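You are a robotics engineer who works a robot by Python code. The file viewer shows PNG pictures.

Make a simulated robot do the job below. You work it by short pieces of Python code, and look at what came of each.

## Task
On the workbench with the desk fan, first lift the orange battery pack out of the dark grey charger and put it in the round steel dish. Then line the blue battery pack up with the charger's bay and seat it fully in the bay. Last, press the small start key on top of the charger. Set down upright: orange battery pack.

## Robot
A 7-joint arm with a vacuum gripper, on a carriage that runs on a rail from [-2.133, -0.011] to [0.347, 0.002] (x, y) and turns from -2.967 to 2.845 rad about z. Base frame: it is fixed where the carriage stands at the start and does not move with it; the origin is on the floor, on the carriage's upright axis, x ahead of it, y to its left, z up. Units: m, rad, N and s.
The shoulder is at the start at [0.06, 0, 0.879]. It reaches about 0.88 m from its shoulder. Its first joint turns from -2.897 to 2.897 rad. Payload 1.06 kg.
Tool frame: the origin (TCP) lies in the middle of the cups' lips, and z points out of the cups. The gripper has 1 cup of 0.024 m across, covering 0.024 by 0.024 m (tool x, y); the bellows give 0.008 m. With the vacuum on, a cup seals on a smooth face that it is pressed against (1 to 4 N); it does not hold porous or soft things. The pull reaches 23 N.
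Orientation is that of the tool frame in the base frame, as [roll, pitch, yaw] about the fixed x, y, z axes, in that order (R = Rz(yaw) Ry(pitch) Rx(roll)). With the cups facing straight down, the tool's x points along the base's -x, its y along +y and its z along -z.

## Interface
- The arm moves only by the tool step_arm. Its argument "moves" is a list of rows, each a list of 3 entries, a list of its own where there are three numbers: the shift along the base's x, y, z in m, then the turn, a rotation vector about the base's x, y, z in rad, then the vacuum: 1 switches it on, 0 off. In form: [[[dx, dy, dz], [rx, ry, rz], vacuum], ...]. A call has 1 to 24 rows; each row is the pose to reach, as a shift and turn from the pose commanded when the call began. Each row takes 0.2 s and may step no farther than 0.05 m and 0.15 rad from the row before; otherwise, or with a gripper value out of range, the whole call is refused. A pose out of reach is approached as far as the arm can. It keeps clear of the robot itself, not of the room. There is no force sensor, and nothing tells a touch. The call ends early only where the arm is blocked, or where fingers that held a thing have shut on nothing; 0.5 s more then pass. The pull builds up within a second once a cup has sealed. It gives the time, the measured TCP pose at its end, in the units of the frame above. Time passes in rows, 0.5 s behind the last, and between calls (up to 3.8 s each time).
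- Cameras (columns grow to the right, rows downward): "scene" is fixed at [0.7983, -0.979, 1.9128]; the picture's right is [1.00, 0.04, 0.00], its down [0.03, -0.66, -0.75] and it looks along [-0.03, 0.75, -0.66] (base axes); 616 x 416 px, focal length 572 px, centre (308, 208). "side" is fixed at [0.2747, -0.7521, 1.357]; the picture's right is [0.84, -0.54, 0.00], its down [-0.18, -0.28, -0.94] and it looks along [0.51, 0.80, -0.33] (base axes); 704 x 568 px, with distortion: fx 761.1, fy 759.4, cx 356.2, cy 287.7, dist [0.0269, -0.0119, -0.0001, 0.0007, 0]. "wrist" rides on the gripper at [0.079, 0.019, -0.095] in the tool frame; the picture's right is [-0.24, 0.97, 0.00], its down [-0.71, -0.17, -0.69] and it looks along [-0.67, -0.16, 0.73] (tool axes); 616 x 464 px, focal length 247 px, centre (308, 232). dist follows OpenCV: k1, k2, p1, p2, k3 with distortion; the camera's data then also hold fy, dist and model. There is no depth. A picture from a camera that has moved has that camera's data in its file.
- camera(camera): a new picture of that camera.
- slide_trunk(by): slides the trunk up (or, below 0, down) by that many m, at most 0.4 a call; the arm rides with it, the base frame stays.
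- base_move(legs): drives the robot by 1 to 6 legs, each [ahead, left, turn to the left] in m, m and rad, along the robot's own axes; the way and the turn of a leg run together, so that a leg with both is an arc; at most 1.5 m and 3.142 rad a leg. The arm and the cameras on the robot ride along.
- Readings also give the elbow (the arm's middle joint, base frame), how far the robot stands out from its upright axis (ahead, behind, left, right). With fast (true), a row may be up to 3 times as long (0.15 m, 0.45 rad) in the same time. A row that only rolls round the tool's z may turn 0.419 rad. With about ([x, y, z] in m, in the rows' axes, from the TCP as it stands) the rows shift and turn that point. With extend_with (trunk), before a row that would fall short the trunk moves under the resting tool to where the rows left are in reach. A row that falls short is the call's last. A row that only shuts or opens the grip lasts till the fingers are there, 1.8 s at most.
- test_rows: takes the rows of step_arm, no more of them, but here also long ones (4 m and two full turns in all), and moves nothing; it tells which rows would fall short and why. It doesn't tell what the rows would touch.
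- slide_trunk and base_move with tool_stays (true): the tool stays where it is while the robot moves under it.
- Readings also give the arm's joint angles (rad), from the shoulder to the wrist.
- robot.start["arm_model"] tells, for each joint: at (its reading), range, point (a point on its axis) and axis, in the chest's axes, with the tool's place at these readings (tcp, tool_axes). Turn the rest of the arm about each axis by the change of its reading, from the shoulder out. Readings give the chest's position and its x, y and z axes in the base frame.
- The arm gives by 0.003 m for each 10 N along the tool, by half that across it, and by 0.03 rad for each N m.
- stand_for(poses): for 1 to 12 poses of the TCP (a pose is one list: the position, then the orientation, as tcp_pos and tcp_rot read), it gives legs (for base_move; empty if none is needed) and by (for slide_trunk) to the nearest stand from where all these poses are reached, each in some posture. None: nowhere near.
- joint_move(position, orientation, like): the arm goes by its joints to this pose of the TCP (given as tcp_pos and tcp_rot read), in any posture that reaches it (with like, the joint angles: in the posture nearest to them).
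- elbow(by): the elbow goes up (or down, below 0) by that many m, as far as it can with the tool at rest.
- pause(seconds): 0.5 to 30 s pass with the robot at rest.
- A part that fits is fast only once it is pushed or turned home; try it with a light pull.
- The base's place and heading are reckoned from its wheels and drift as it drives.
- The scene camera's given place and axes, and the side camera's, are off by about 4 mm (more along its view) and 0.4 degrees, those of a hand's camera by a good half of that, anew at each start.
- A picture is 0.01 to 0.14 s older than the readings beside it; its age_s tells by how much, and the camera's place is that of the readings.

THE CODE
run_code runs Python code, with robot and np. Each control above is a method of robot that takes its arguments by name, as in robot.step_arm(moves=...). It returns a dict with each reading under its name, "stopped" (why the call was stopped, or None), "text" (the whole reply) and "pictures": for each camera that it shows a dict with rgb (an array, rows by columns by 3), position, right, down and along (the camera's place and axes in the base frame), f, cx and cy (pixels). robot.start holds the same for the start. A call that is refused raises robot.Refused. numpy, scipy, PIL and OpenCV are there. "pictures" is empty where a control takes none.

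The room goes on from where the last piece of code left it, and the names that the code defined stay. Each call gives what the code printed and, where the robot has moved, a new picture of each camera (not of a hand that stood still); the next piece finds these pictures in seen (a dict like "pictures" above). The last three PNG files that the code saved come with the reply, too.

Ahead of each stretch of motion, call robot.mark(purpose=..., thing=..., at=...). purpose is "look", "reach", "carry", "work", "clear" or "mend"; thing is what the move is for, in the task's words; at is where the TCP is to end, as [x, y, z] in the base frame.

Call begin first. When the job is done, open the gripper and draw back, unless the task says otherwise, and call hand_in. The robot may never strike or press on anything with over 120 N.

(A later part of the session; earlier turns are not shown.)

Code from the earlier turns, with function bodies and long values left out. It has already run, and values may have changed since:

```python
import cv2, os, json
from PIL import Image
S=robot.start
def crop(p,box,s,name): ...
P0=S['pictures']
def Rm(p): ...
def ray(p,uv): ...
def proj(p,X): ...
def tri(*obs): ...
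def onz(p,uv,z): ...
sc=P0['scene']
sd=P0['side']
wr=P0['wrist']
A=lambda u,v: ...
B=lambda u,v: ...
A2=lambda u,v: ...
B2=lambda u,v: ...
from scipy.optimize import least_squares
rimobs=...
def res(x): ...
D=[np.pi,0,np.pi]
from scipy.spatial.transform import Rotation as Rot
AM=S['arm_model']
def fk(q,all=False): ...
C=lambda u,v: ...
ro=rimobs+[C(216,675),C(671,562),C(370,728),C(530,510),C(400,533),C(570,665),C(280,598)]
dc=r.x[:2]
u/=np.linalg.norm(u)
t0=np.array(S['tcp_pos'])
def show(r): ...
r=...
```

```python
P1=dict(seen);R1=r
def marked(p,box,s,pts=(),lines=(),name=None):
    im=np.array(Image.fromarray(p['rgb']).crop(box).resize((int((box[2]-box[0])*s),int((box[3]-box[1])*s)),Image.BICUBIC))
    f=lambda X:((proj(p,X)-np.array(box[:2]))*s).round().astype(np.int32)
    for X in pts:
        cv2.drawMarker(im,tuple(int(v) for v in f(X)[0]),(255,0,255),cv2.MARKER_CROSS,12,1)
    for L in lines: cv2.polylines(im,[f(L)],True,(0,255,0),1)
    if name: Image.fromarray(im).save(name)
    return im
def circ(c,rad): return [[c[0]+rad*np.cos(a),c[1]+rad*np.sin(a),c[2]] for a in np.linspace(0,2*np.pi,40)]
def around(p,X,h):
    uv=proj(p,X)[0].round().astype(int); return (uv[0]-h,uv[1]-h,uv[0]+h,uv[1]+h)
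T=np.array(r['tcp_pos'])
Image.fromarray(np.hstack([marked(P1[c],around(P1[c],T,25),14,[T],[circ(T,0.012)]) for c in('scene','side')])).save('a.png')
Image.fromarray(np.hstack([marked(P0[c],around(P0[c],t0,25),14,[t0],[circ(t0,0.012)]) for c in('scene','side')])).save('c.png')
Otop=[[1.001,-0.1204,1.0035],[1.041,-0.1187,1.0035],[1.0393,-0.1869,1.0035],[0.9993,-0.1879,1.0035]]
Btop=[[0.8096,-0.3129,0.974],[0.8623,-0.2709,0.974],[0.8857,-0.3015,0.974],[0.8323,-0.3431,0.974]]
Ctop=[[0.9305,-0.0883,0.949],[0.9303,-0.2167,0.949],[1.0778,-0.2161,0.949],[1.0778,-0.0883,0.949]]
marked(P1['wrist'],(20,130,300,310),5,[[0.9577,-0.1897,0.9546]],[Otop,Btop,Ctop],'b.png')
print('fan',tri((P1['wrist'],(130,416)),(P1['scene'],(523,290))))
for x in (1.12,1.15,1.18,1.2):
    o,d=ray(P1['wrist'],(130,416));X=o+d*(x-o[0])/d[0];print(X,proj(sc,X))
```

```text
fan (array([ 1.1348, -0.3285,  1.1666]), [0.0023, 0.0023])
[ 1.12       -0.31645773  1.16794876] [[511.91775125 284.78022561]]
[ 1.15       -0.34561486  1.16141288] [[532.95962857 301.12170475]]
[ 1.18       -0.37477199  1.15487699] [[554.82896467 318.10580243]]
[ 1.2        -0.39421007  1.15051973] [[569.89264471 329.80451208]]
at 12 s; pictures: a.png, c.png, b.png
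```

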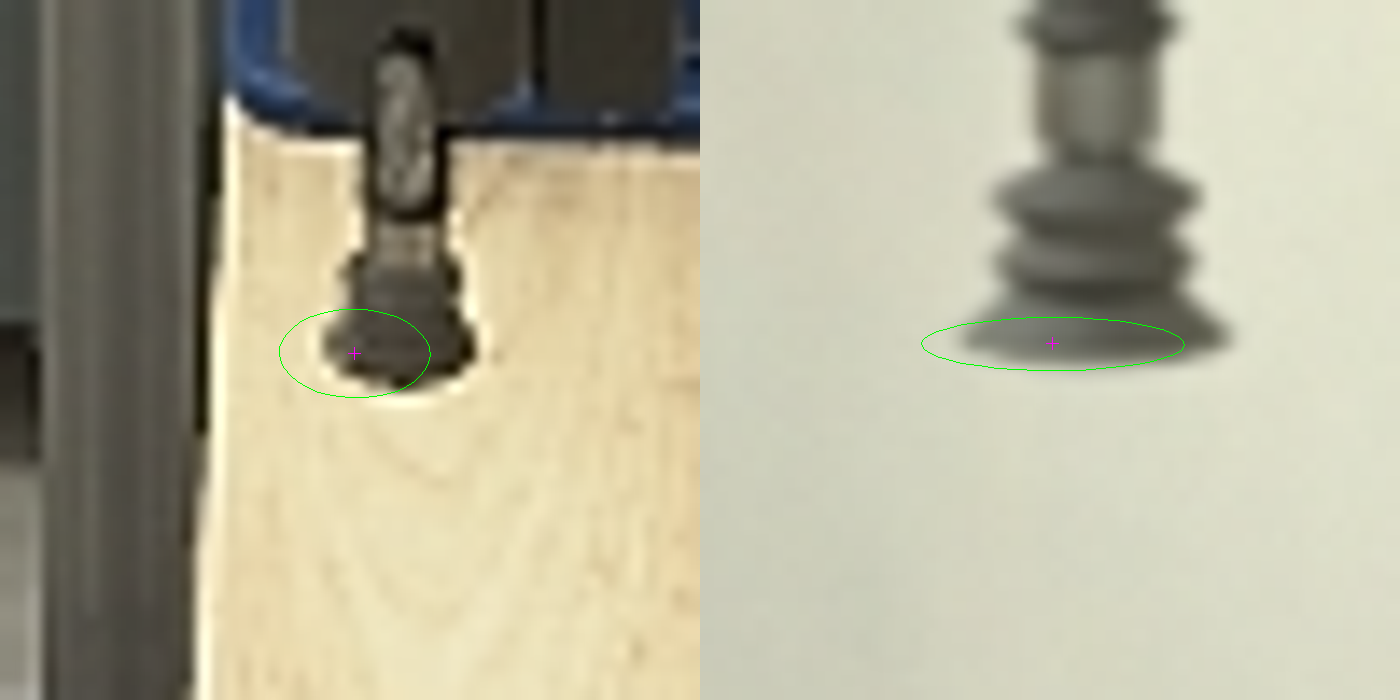

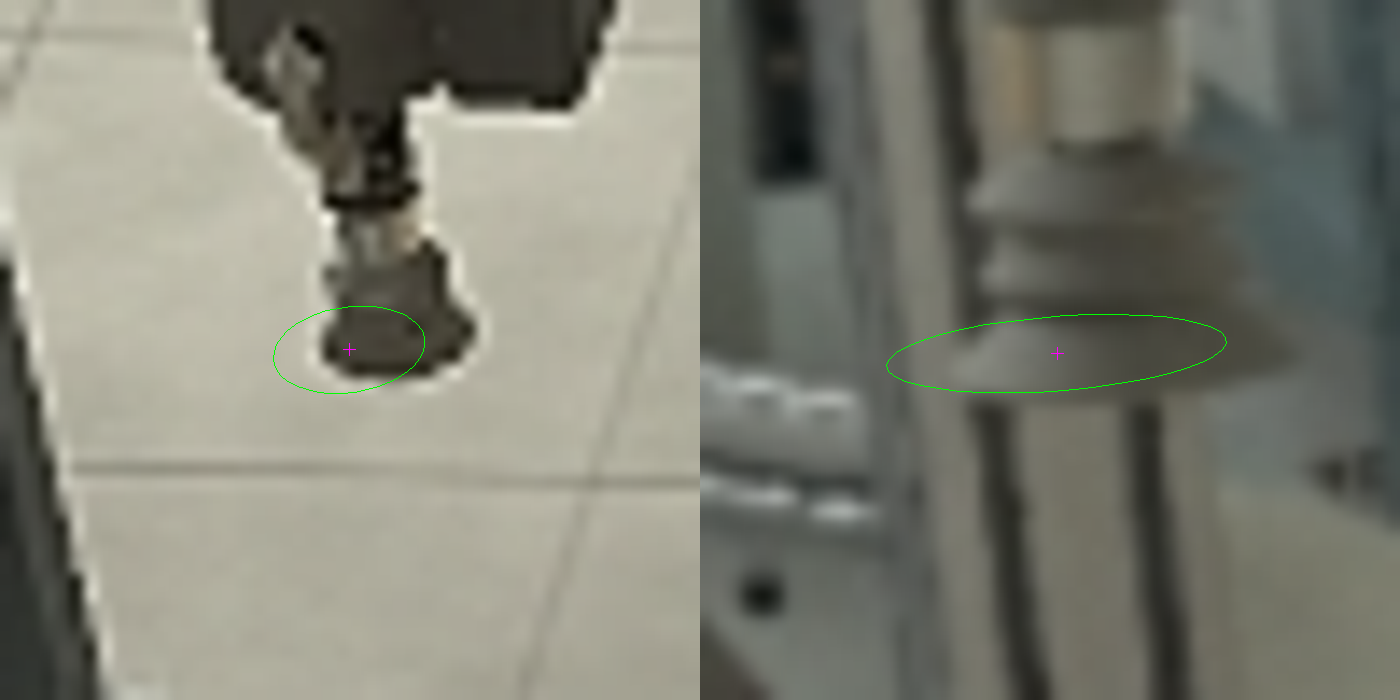

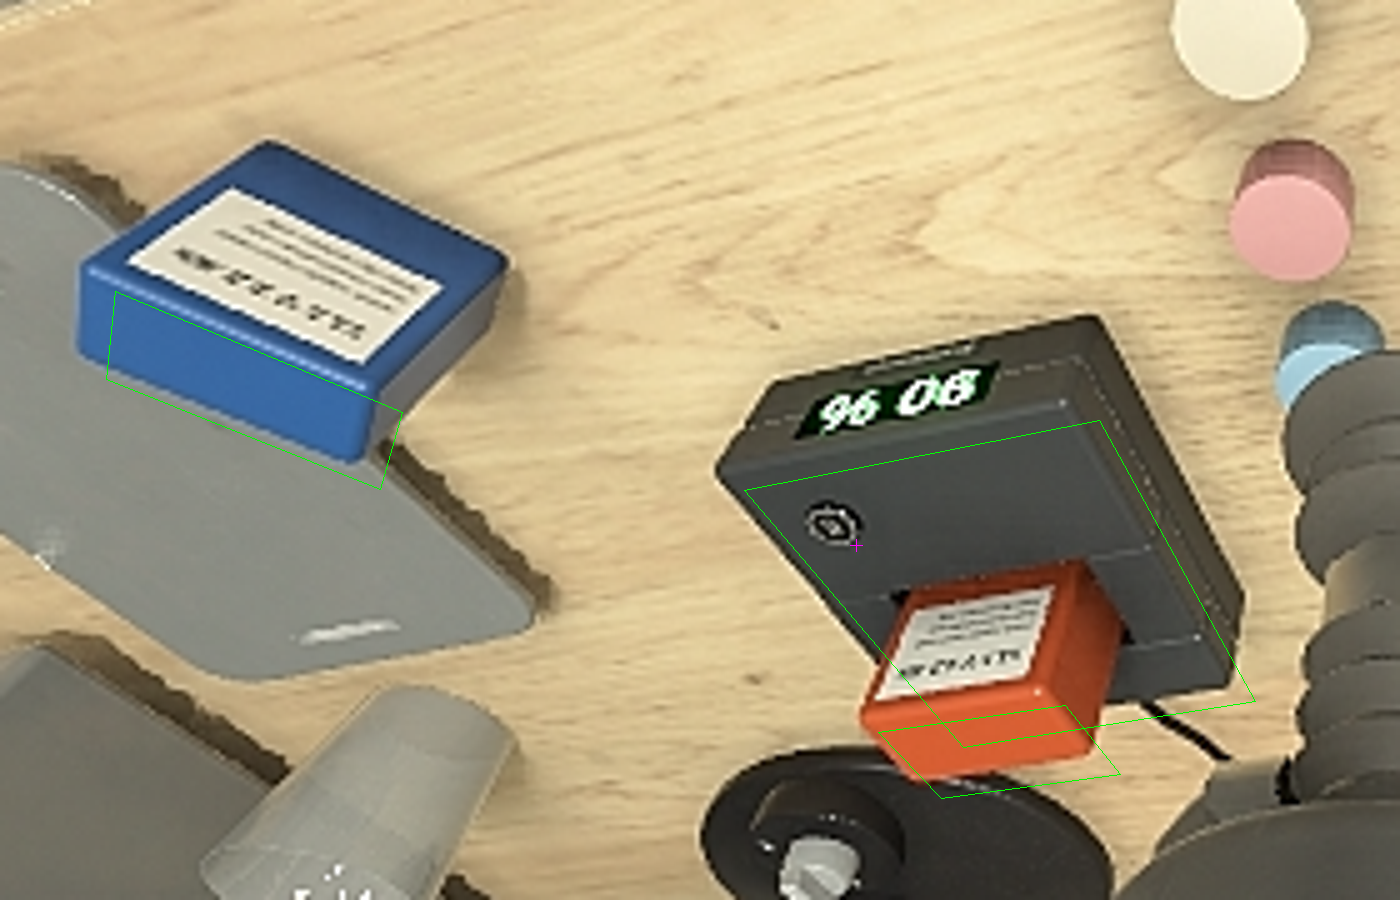

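```python
def cupobs(P,T,a,b,h=25,s=14):
    b1=around(P['scene'],T,h);b2=around(P['side'],T,h)
    return (P['scene'],(b1[0]+a[0]/s,b1[1]+a[1]/s)),(P['side'],(b2[0]+(b[0]-2*h*s)/s,b2[1]+b[1]/s))
CO=[(t0,cupobs(P0,t0,(399,337),(1121,364))),(T,cupobs(P1,T,(401,346),(1096,338)))]
for t,o in CO: print(tri(*o)[0]-t,tri(*o)[1])
off=tri(*CO[1][1])[0]-T
RD=Rot.from_euler('xyz',D)
cur={'p':np.array(r['tcp_pos']),'R':Rot.from_euler('xyz',r['tcp_rot'])}
from scipy.interpolate import CubicSpline, PchipInterpolator
def plan(wps,R1=None,vmax=0.04,wmax=0.11,n=None):
    W=np.vstack([cur['p']]+[np.array(w,float) for w in wps])
    s=np.r_[0,np.cumsum(np.linalg.norm(np.diff(W,axis=0),axis=1))]
    f=PchipInterpolator(s,W) if len(W)>2 else (lambda x:W[0]+np.outer(x/s[-1],W[1]-W[0]))
    dd=f(np.linspace(0,s[-1],500));L=np.r_[0,np.cumsum(np.linalg.norm(np.diff(dd,axis=0),axis=1))]
    rv=((R1 if R1 is not None else cur['R'])*cur['R'].inv()).as_rotvec()
    if n is None: n=int(max(3,np.ceil(max(L[-1]/vmax,np.linalg.norm(rv)/wmax)*1.34)))
    tt=np.linspace(0,1,1001);v=np.minimum(1,np.minimum(tt,1-tt)/0.25);c=np.cumsum(v);c/=c[-1]
    e=np.interp(np.arange(1,n+1)/n,tt,c)
    return [(np.array([np.interp(x*L[-1],L,dd[:,k]) for k in range(3)]),Rot.from_rotvec(rv*x)*cur['R']) for x in e]
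def rows(poses,vac):
    vs=vac if isinstance(vac,(list,tuple)) else [vac]*len(poses)
    return [[[float(a) for a in p-cur['p']],[float(a) for a in (R*cur['R'].inv()).as_rotvec()],int(v)] for (p,R),v in zip(poses,vs)]
def go(poses,vac):
    r=robot.step_arm(moves=rows(poses,vac));cur['p']=poses[-1][0].copy();cur['R']=poses[-1][1]
    print('cmd',cur['p'].round(4));show(r);return r
Oc=np.mean(Otop,0);print(Oc-off)
ps=plan([[0.97,-0.12,1.08],Oc-off+[0,0,0.025]],RD)
t=robot.test_rows(moves=rows(ps,0))['text'];print(len(ps),t)
if t.startswith('every'):
    robot.mark(purpose="reach",thing="orange battery pack",at=[float(a) for a in Oc-off])
    r=go(ps,0)
```

```text
[ 0.0061  0.0081 -0.0033] [0.0002, 0.0002]
[ 0.0074  0.0041 -0.0011] [0.0001, 0.0001]
[ 1.01275  -0.157575  1.0046  ]
12 every row is in reach
cmd [ 1.0128 -0.1576  1.0296]
clock: 14.6
tcp_pos: [1.0113, -0.1576, 1.0309]
tcp_rot: [3.14, -0.001, 3.141]
joint angles: [0.682, 1.07, -0.304, 0.857, 0.279, 1.25, -0.407]
elbow: [0.6942, -0.0296, 1.3049]
joints allow a turn about the tool's z of: [3.665, -2.793]
trunk travel left (down, up): [-0.584, 0.006]
robot x, y, heading: [0.343, 0.0018, 0.514]
stands out: [0.559, 2.406, 1.411, 0.521]
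chest position: [0.3413, 0.0027, 1.176]
chest axes: [[0.8714, 0.4906, 0.0001], [-0.4906, 0.8714, -0.0001], [-0.0001, 0.0001, 1.0]] 
stopped: None
at 15 s; pictures: scene, wrist, side
```

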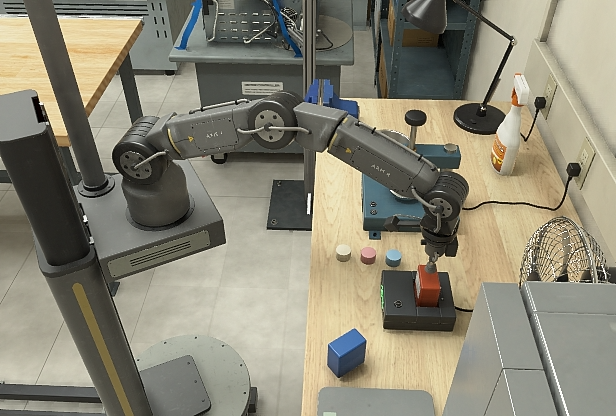

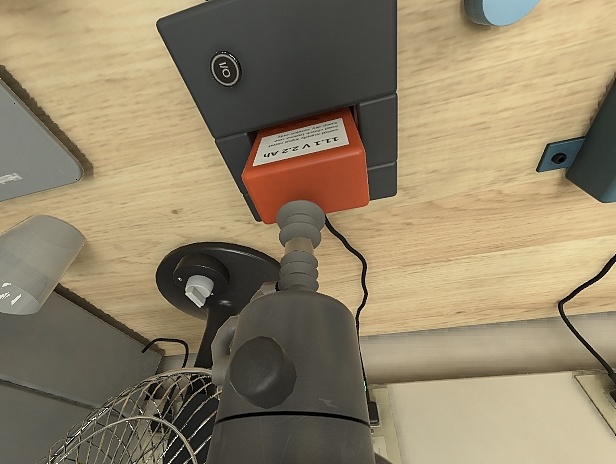

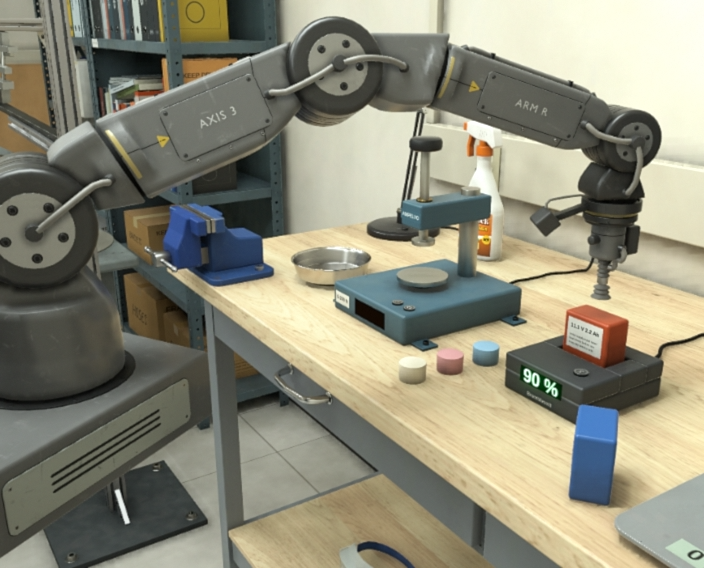

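```python
P2=dict(seen);R2=r;T2=np.array(r['tcp_pos'])
Image.fromarray(np.hstack([marked(P2[c],around(P2[c],T2,25),14,[T2+off],[circ(T2+off,0.012)]) for c in('scene','side')])).save('a.png')
marked(P2['wrist'],(150,0,420,260),5,[np.array([0.9577,-0.1897,0.9546])-off,T2],[np.array(Otop)-off,np.array(Ctop)-off,circ(T2,0.012)],'b.png')
print({k:v for k,v in P2['wrist'].items() if k!='rgb'})
```

```text
{'position': array([ 0.9331, -0.1388,  1.1265]), 'right': array([2.369e-01, 9.716e-01, 4.000e-04]), 'down': array([ 0.7093, -0.1732,  0.6833]), 'along': array([ 0.664 , -0.1616, -0.7301]), 'f': 246.9, 'cx': 308.0, 'cy': 232.0, 'age_s': 0.084}
at 15 s; pictures: a.png, b.png
```

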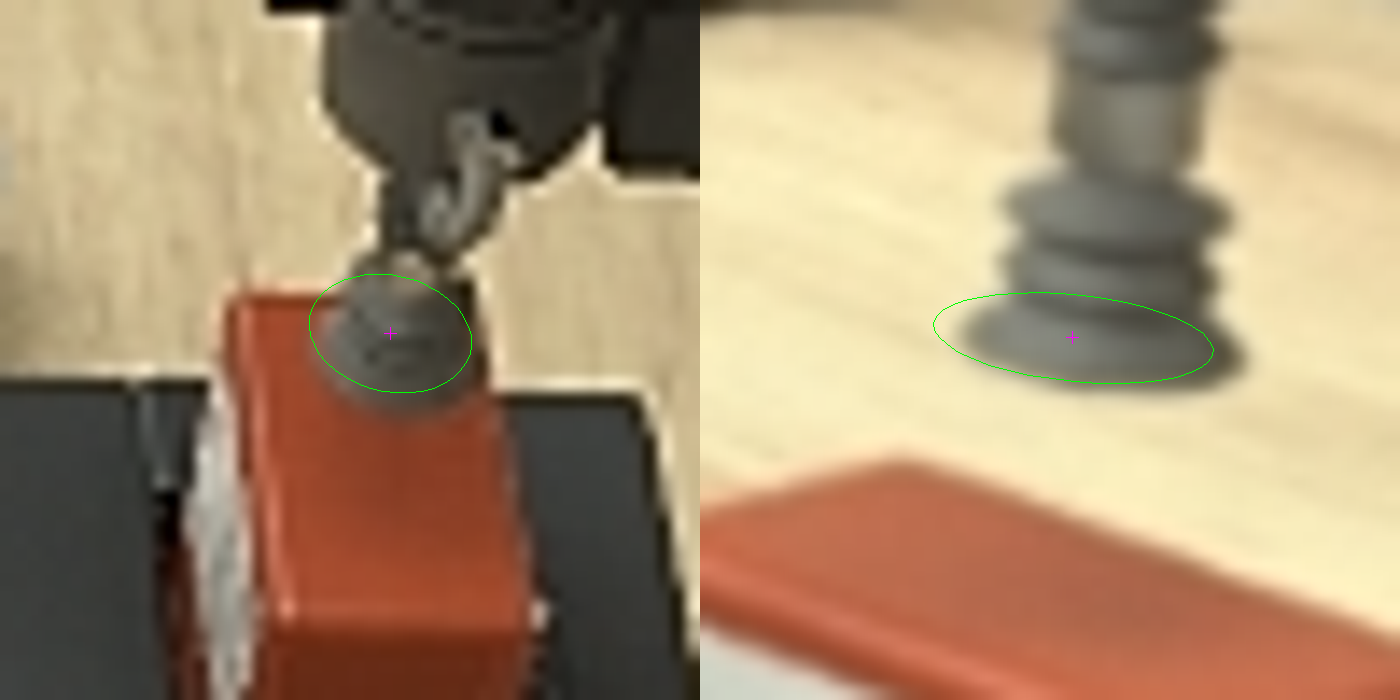

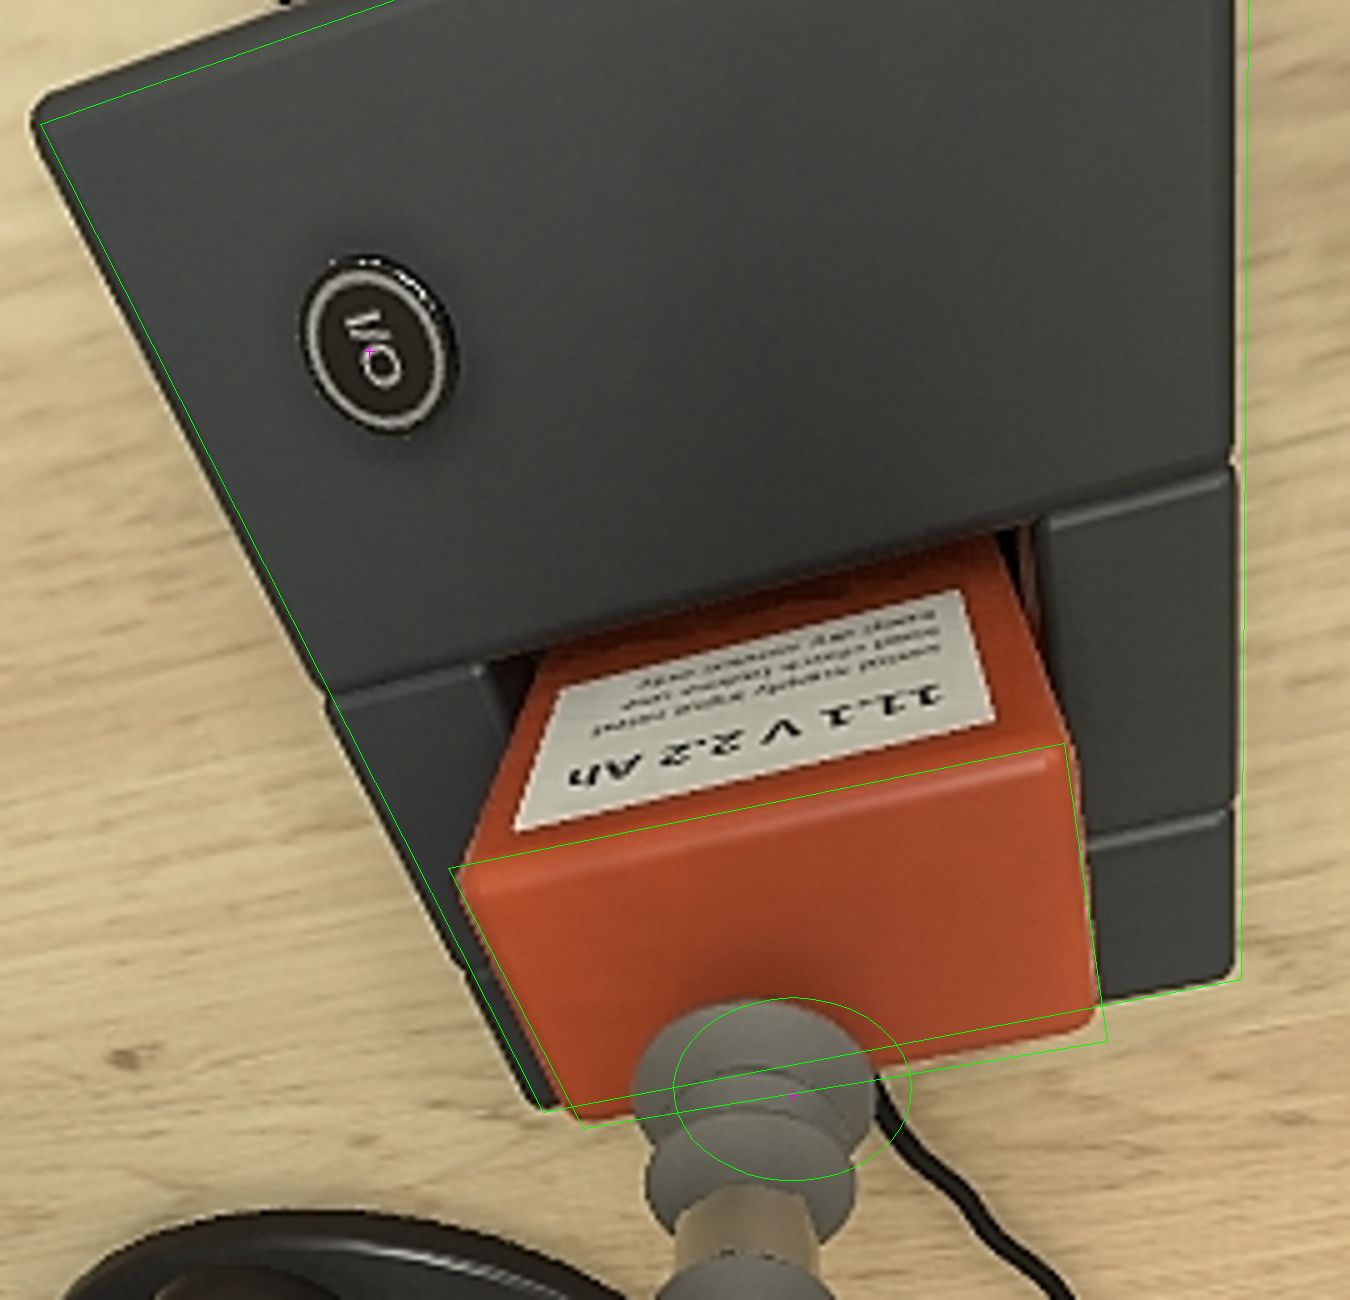

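```python
CO.append((T2,cupobs(P2,T2,(403,360),(1103,348))))
X,e=tri(*CO[-1][1]);print(X,e,X-T2,X-Oc)
off2=X-T2
# wrist cam: cup offset
w=P2['wrist']
cw=onz(w,(150+753/5,1097/5),T2[2]);print(cw-T2)
for uv in [(455,880),(1068,748),(1100,1022),(578,1122)]: print(onz(w,(150+uv[0]/5,uv[1]/5),1.0035-off2[2])-cw)
```

```text
[ 1.0202 -0.1566  1.0287] [0.0009, 0.0009] [ 0.0089  0.001  -0.0022] [ 5.000e-05 -3.125e-03  2.520e-02]
[-0.00063076 -0.00392977  0.        ]
[-0.01768225 -0.02994335 -0.0252    ]
[-0.0169674   0.03723005 -0.0252    ]
[ 0.01893482  0.03797143 -0.0252    ]
[ 0.01915477 -0.02923098 -0.0252    ]
at 15 s; pictures: none, as the robot has not moved
```

```python
G=cur['p']+[0,0.0035,-0.0295]
ps=plan([G+[0,0,0.012],G],n=5)
r=go(ps,[0,0,1,1,1])
```

```text
cmd [ 1.0128 -0.1541  1.0001]
clock: 15.8
tcp_pos: [1.0115, -0.1547, 1.0057]
tcp_rot: [3.14, 0.0, 3.141]
joint angles: [0.677, 1.1, -0.295, 0.876, 0.283, 1.199, -0.405]
elbow: [0.6988, -0.0321, 1.296]
joints allow a turn about the tool's z of: [3.665, -2.793]
trunk travel left (down, up): [-0.584, 0.006]
robot x, y, heading: [0.343, 0.0018, 0.514]
stands out: [0.561, 2.405, 1.412, 0.517]
chest position: [0.3412, 0.0024, 1.1769]
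chest axes: [[0.8713, 0.4907, 0.0004], [-0.4907, 0.8713, -0.0006], [-0.0007, 0.0003, 1.0]] 
stopped: None
at 16 s; pictures: scene, wrist, side
```

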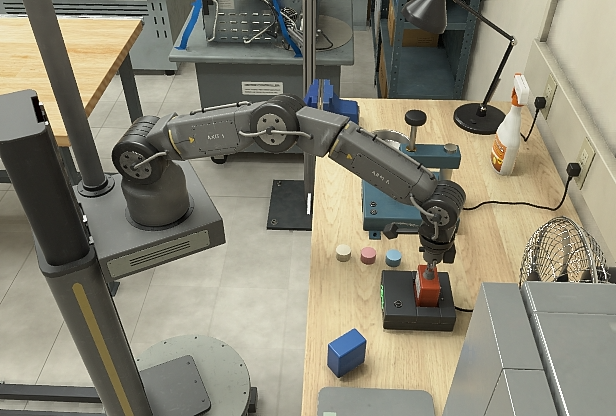

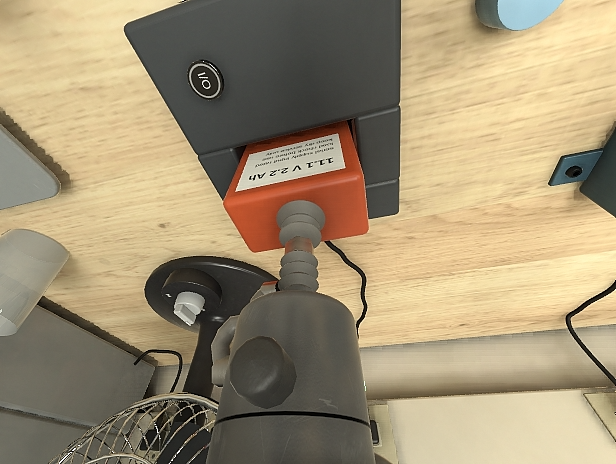

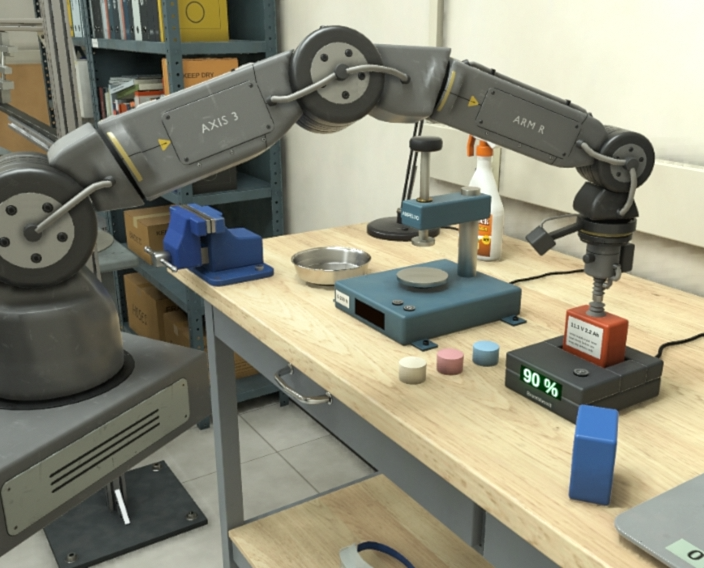

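```python
P3=dict(seen);R3=r;Gcmd=cur['p'].copy()
robot.mark(purpose="carry",thing="orange battery pack",at=[0.947,0.411,0.98])
ps=[(Gcmd+[0,0,dz],RD) for dz in (0,0,0.003,0.007,0.011,0.016,0.023,0.033,0.045,0.055,0.06)]
r=go(ps,1)
```

```text
cmd [ 1.0128 -0.1541  1.0601]
clock: 18.5
tcp_pos: [1.0117, -0.1534, 1.0613]
tcp_rot: [-3.141, -0.006, 3.141]
joint angles: [0.677, 1.03, -0.302, 0.84, 0.267, 1.304, -0.394]
elbow: [0.694, -0.0271, 1.3179]
joints allow a turn about the tool's z of: [3.665, -2.793]
trunk travel left (down, up): [-0.584, 0.006]
robot x, y, heading: [0.343, 0.0018, 0.514]
stands out: [0.562, 2.406, 1.411, 0.518]
chest position: [0.3421, 0.002, 1.1774]
chest axes: [[0.8714, 0.4906, -0.0001], [-0.4906, 0.8714, 0.0001], [0.0002, 0.0, 1.0]] 
stopped: None
at 18 s; pictures: scene, wrist, side
```

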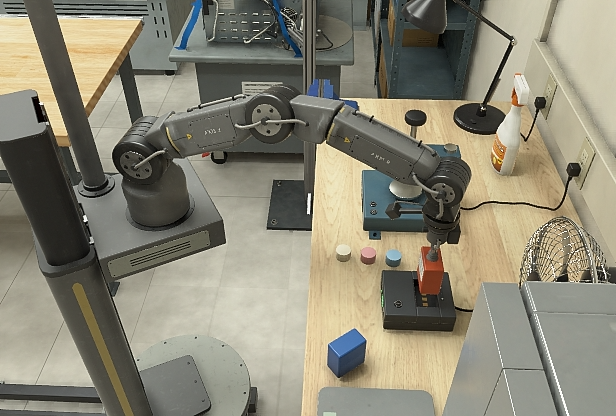

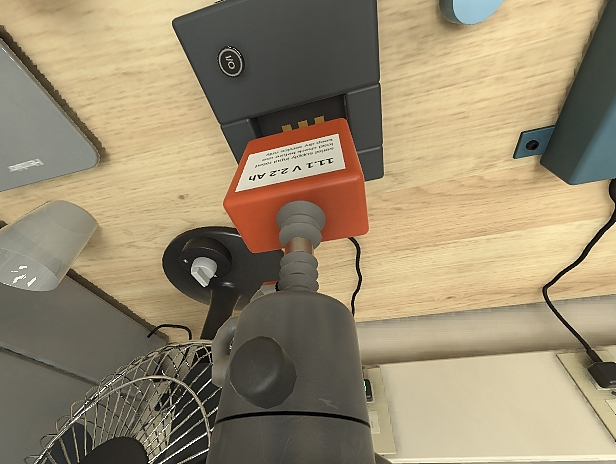

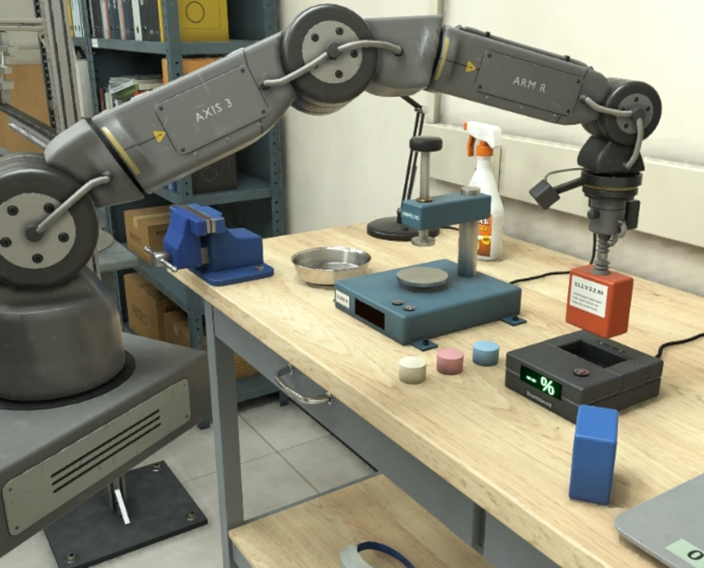

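```python
P4=dict(seen);R4=r
sh=np.array([0.3938,0.032]);dT=np.array([0.965,0.42]);u=(dT-sh)/np.linalg.norm(dT-sh)
xy=dT-u*0.02;print(xy,np.linalg.norm(xy-sh))
Rdish=Rot.from_rotvec([0,0,0.6])*RD
ps=plan([[0.905,-0.02,1.072],[0.85,0.19,1.075],[0.88,0.33,1.066],[xy[0],xy[1],1.035]],Rdish,vmax=0.042)
t=robot.test_rows(moves=rows(ps,1))['text'];print(len(ps),t)
print(robot.test_rows(moves=rows(ps[1::2]+[(np.array([xy[0],xy[1],0.975]),Rdish)],1))['text'])
if t.startswith('every') and len(ps)<=24:
    robot.mark(purpose="carry",thing="orange battery pack",at=[float(xy[0]),float(xy[1]),0.98])
    r=go(ps,1)
```

```text
[0.94845587 0.40876204] 0.6705167919754016
21 every row is in reach
every row is in reach
cmd [0.9485 0.4088 1.035 ]
clock: 23.2
tcp_pos: [0.9461, 0.4073, 1.0373]
tcp_rot: [-3.141, -0.004, -2.547]
joint angles: [-0.115, 1.185, -0.101, 0.586, 0.093, 1.377, -0.021]
elbow: [0.6538, 0.2194, 1.2663]
joints allow a turn about the tool's z of: [3.142, -3.142]
trunk travel left (down, up): [-0.584, 0.006]
robot x, y, heading: [0.343, 0.0018, 0.514]
stands out: [0.768, 2.406, 1.411, 0.219]
chest position: [0.3413, 0.0022, 1.1759]
chest axes: [[0.8714, 0.4906, -0.0001], [-0.4906, 0.8714, 0.0], [0.0001, 0.0001, 1.0]] 
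stopped: None
at 23 s; pictures: scene, wrist, side
```

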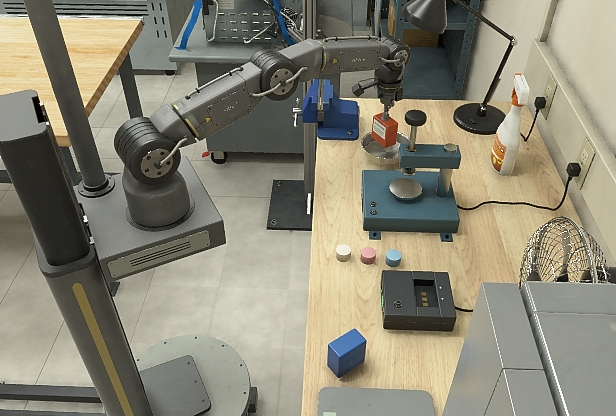

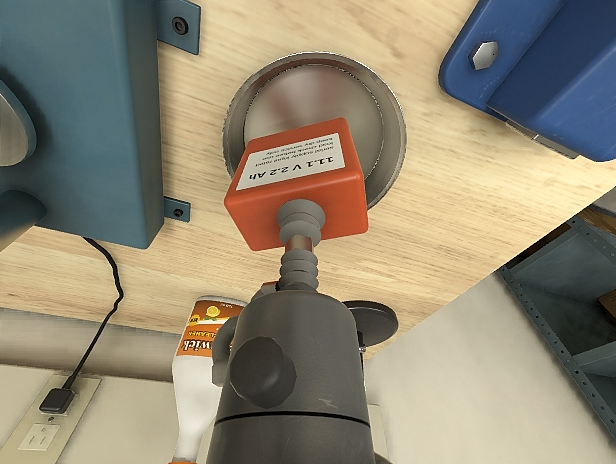

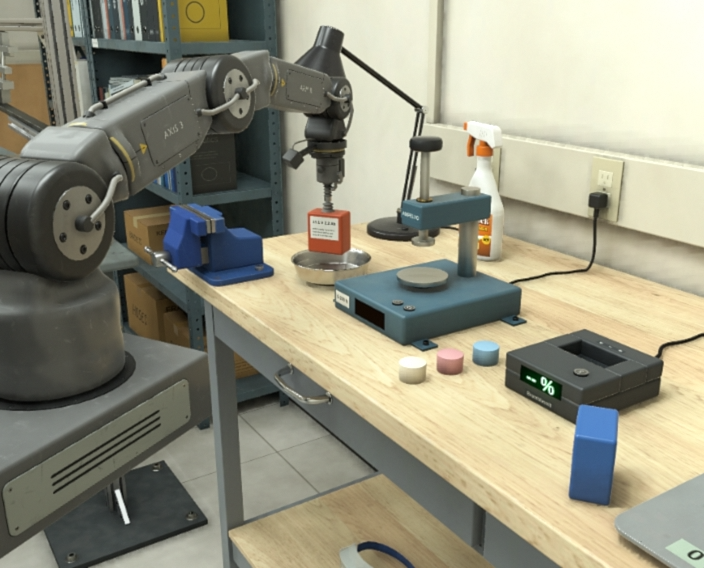

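```python
P5=dict(seen);R5=r;T5=np.array(r['tcp_pos'])
def wfix(P,r):
    w=dict(P['wrist']);Rz=Rot.from_euler('xyz',r['tcp_rot'])*RD.inv()
    w['position']=np.array(r['tcp_pos'])+Rz.apply(np.array([0.9331,-0.1388,1.1265])-T2+[0.0006,0.0039,0]);return w
def box(c,yaw,z,a=0.0195,b=0.034):
    return np.array([[c[0]+x*np.cos(yaw)-y*np.sin(yaw),c[1]+x*np.sin(yaw)+y*np.cos(yaw),z] for x,y in((-a,-b),(-a,b),(a,b),(a,-b))])
w=wfix(P5,R5)
marked(w,(200,30,430,270),5,[],[box(T5,0.6,T5[2]),box(T5,0.6,T5[2]-0.074),box(T5,0.6,0.907),circ([0.965,0.42,0.94],0.0755)],'a.png')
Image.fromarray(np.hstack([marked(P5[c],around(P5[c],T5-[0,0,0.06],50),7,[],[box(T5+off2,0.6,T5[2]+off2[2]),box(T5+off2,0.6,T5[2]+off2[2]-0.074)]) for c in('scene','side')])).save('b.png')
Image.fromarray(np.hstack([marked(P5['scene'],(375,255,465,345),8),marked(P5['side'],(530,305,650,425),6)])).save('c.png')
```

```text
at 23 s; pictures: a.png, b.png, c.png
```

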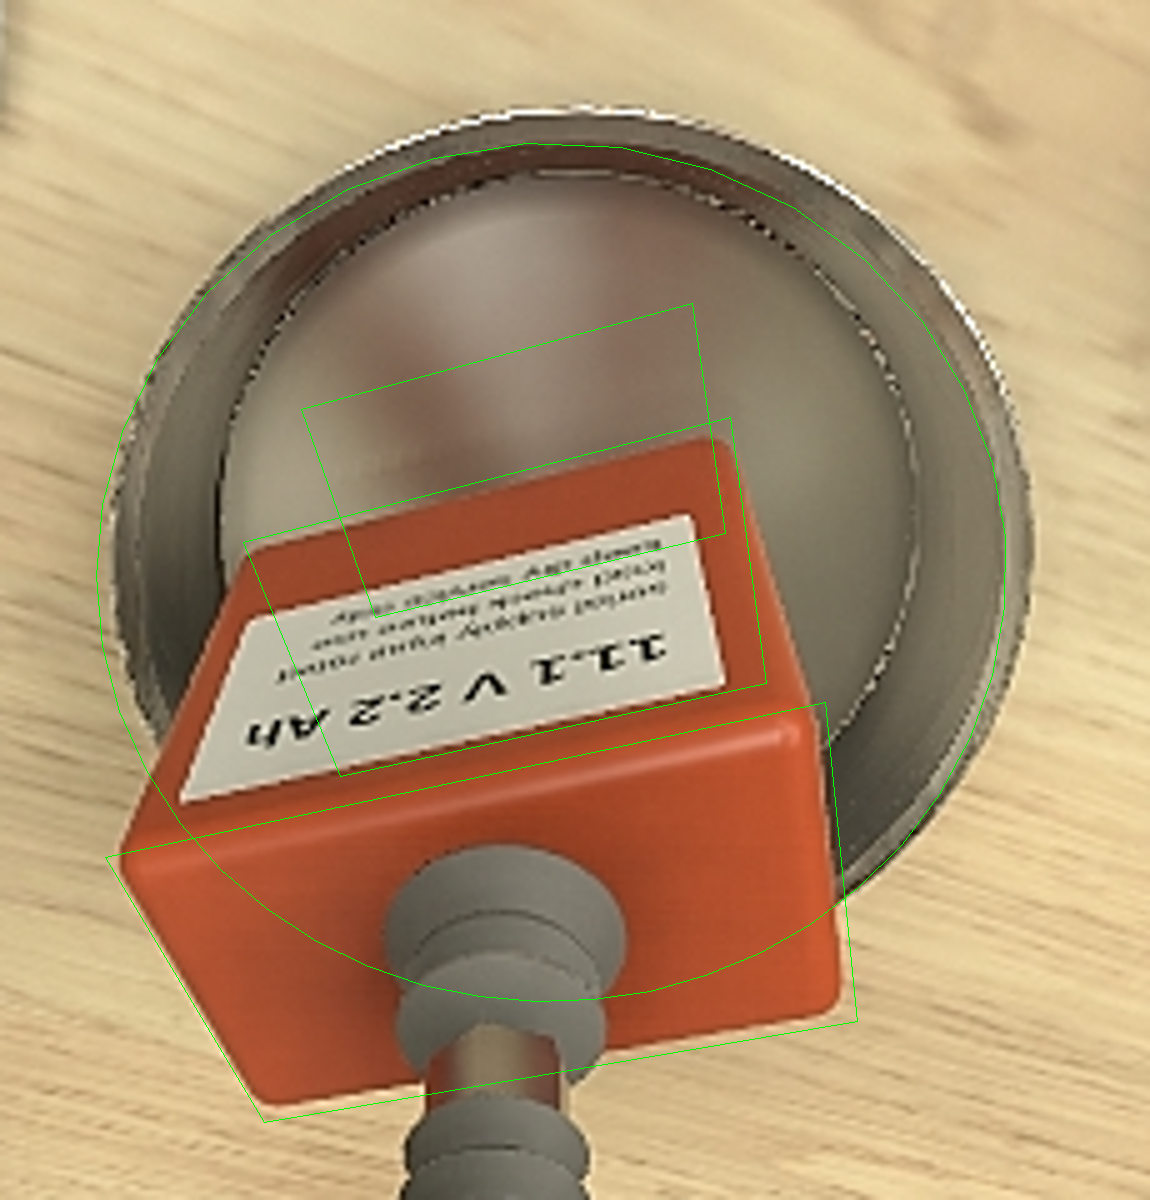

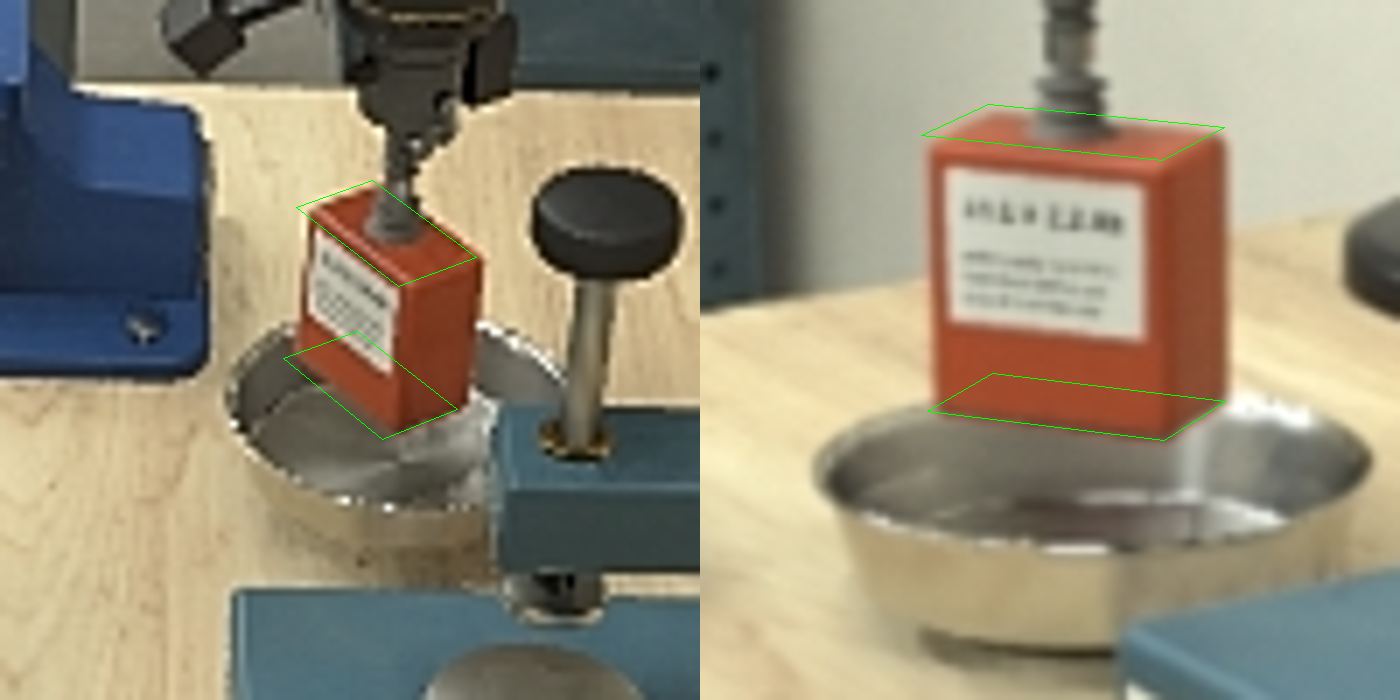

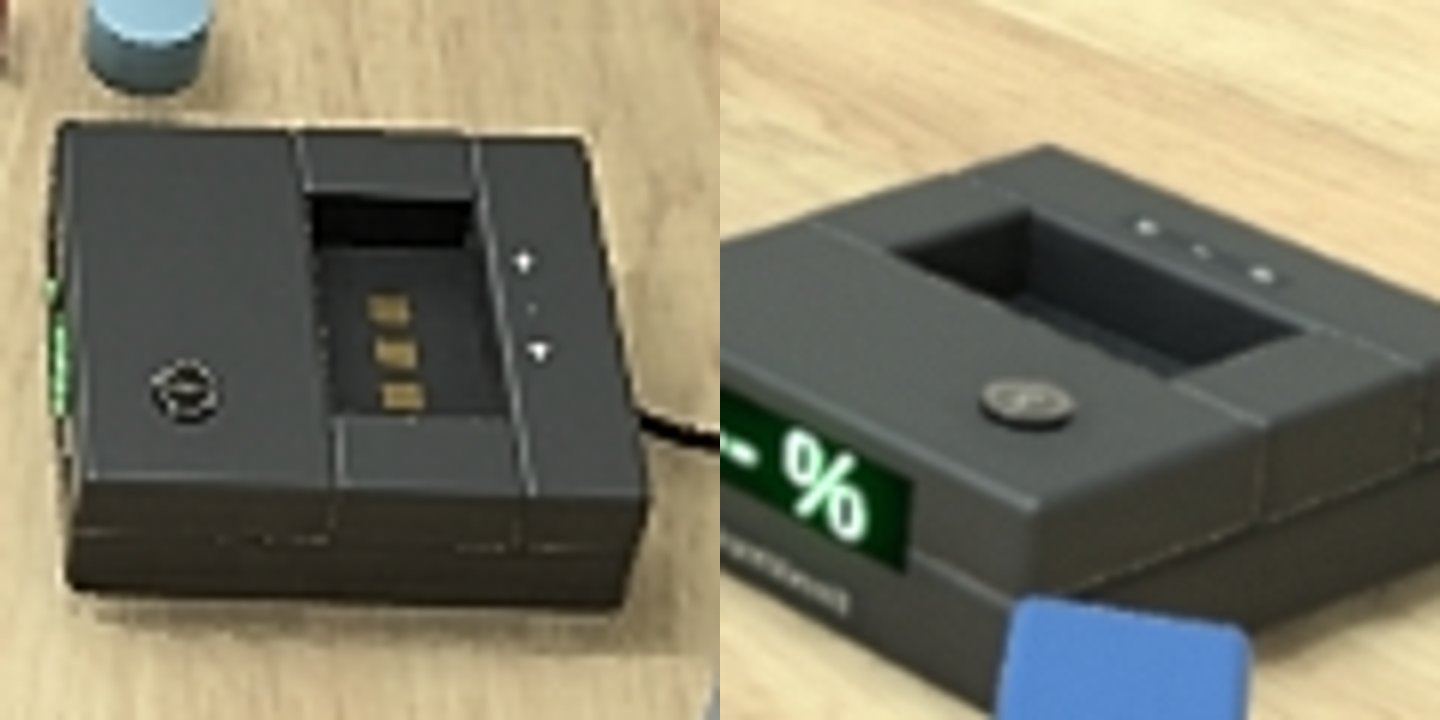

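```python
fl=[(220,520),(240,400),(290,310),(400,213),(575,172),(740,212),(860,325),(917,490),(880,680)]
Q=np.array([onz(w,(200+a/5,30+b/5),0.907)[:2] for a,b in fl])
f=least_squares(lambda x:np.linalg.norm(Q-x[:2],axis=1)-x[2],[0.96,0.42,0.06]);print(f.x,f.fun.round(4))
dv=f.x[:2]-T5[:2];tang=np.array([-u[1],u[0]]);print('radial',dv@u,'tang',dv@tang)
sh_=tang*(dv@tang)+u*0.002
tg=np.r_[cur['p'][:2]+sh_,0.975]
print('corner radii',np.linalg.norm(box(T5[:2]+sh_,0.6,0)[:,:2]-f.x[:2],axis=1))
c=cur['p'].copy()
ps=[(np.r_[c[:2]+sh_*k,z],Rdish) for k,z in((0.2,1.029),(0.6,1.016),(0.9,1.002),(1,0.991),(1,0.984),(1,0.979),(1,0.9765),(1,0.9745))]
t=robot.test_rows(moves=rows(ps,1))['text'];print(t)
if t.startswith('every'): r=go(ps,1)
```

```text
[0.96214786 0.422673   0.06542302] [-0.0005  0.      0.0001  0.0005 -0.      0.0001 -0.0004 -0.0005  0.0006]
radial 0.02191295204014675 tang 0.0036993838946138787
corner radii [0.05200845 0.05209486 0.03406864 0.03393637]
every row is in reach
cmd [0.948  0.4129 0.9745]
clock: 25.0
tcp_pos: [0.9479, 0.4106, 0.9869]
tcp_rot: [-3.14, 0.005, -2.539]
joint angles: [-0.117, 1.271, -0.094, 0.569, 0.093, 1.302, -0.024]
elbow: [0.6617, 0.2227, 1.2386]
joints allow a turn about the tool's z of: [3.142, -3.142]
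trunk travel left (down, up): [-0.584, 0.006]
robot x, y, heading: [0.343, 0.0018, 0.514]
stands out: [0.771, 2.405, 1.411, 0.219]
chest position: [0.3398, 0.0009, 1.1751]
chest axes: [[0.8713, 0.4907, 0.0015], [-0.4907, 0.8713, 0.0001], [-0.0012, -0.0008, 1.0]] 
stopped: None
at 25 s; pictures: scene, wrist, side
```

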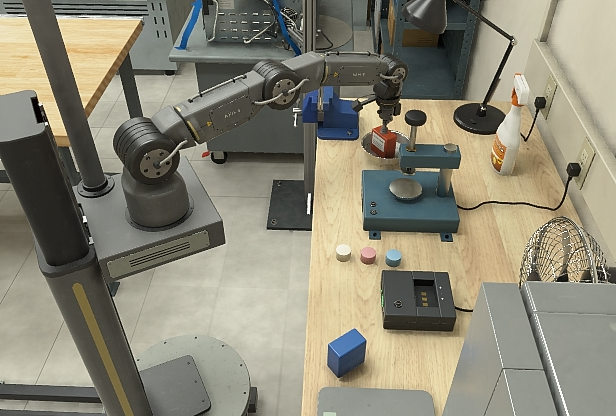

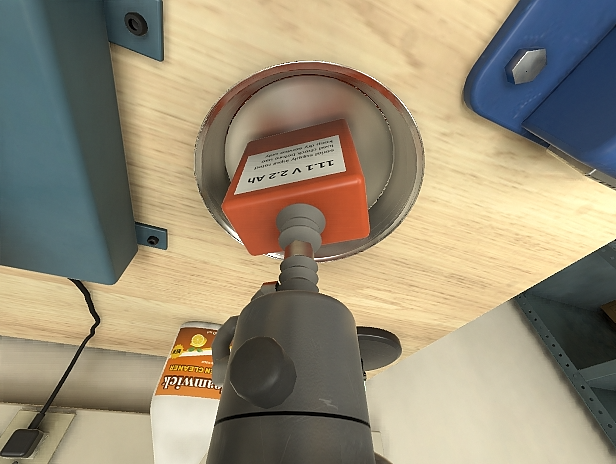

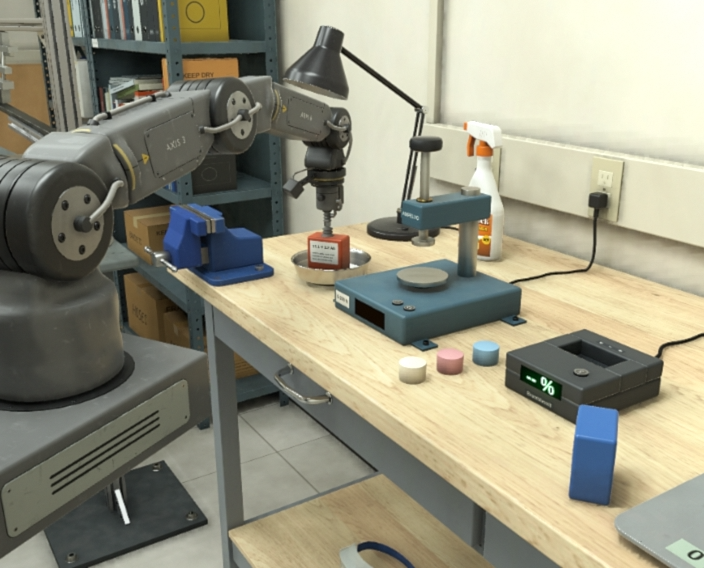

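```python
P6=dict(seen);R6=r;T6=np.array(r['tcp_pos'])
w6=wfix(P6,R6)
Ls=[]
for z in (0.907,0.915):
    Q=np.array([onz(w,(200+a/5,30+b/5),z)[:2] for a,b in fl])
    f=least_squares(lambda x:np.linalg.norm(Q-x[:2],axis=1)-x[2],[0.96,0.42,0.06]);print(z,f.x)
    Ls.append(circ([f.x[0],f.x[1],z],f.x[2]))
marked(w6,(180,45,440,280),5,[],Ls,'a.png')
Image.fromarray(np.hstack([marked(P6[c],around(P6[c],T5-[0,0,0.08],50),7) for c in('scene','side')])).save('b.png')
```

```text
0.907 [0.96214786 0.422673   0.06542302]
0.915 [0.95886716 0.4212662  0.06310917]
at 25 s; pictures: a.png, b.png
```

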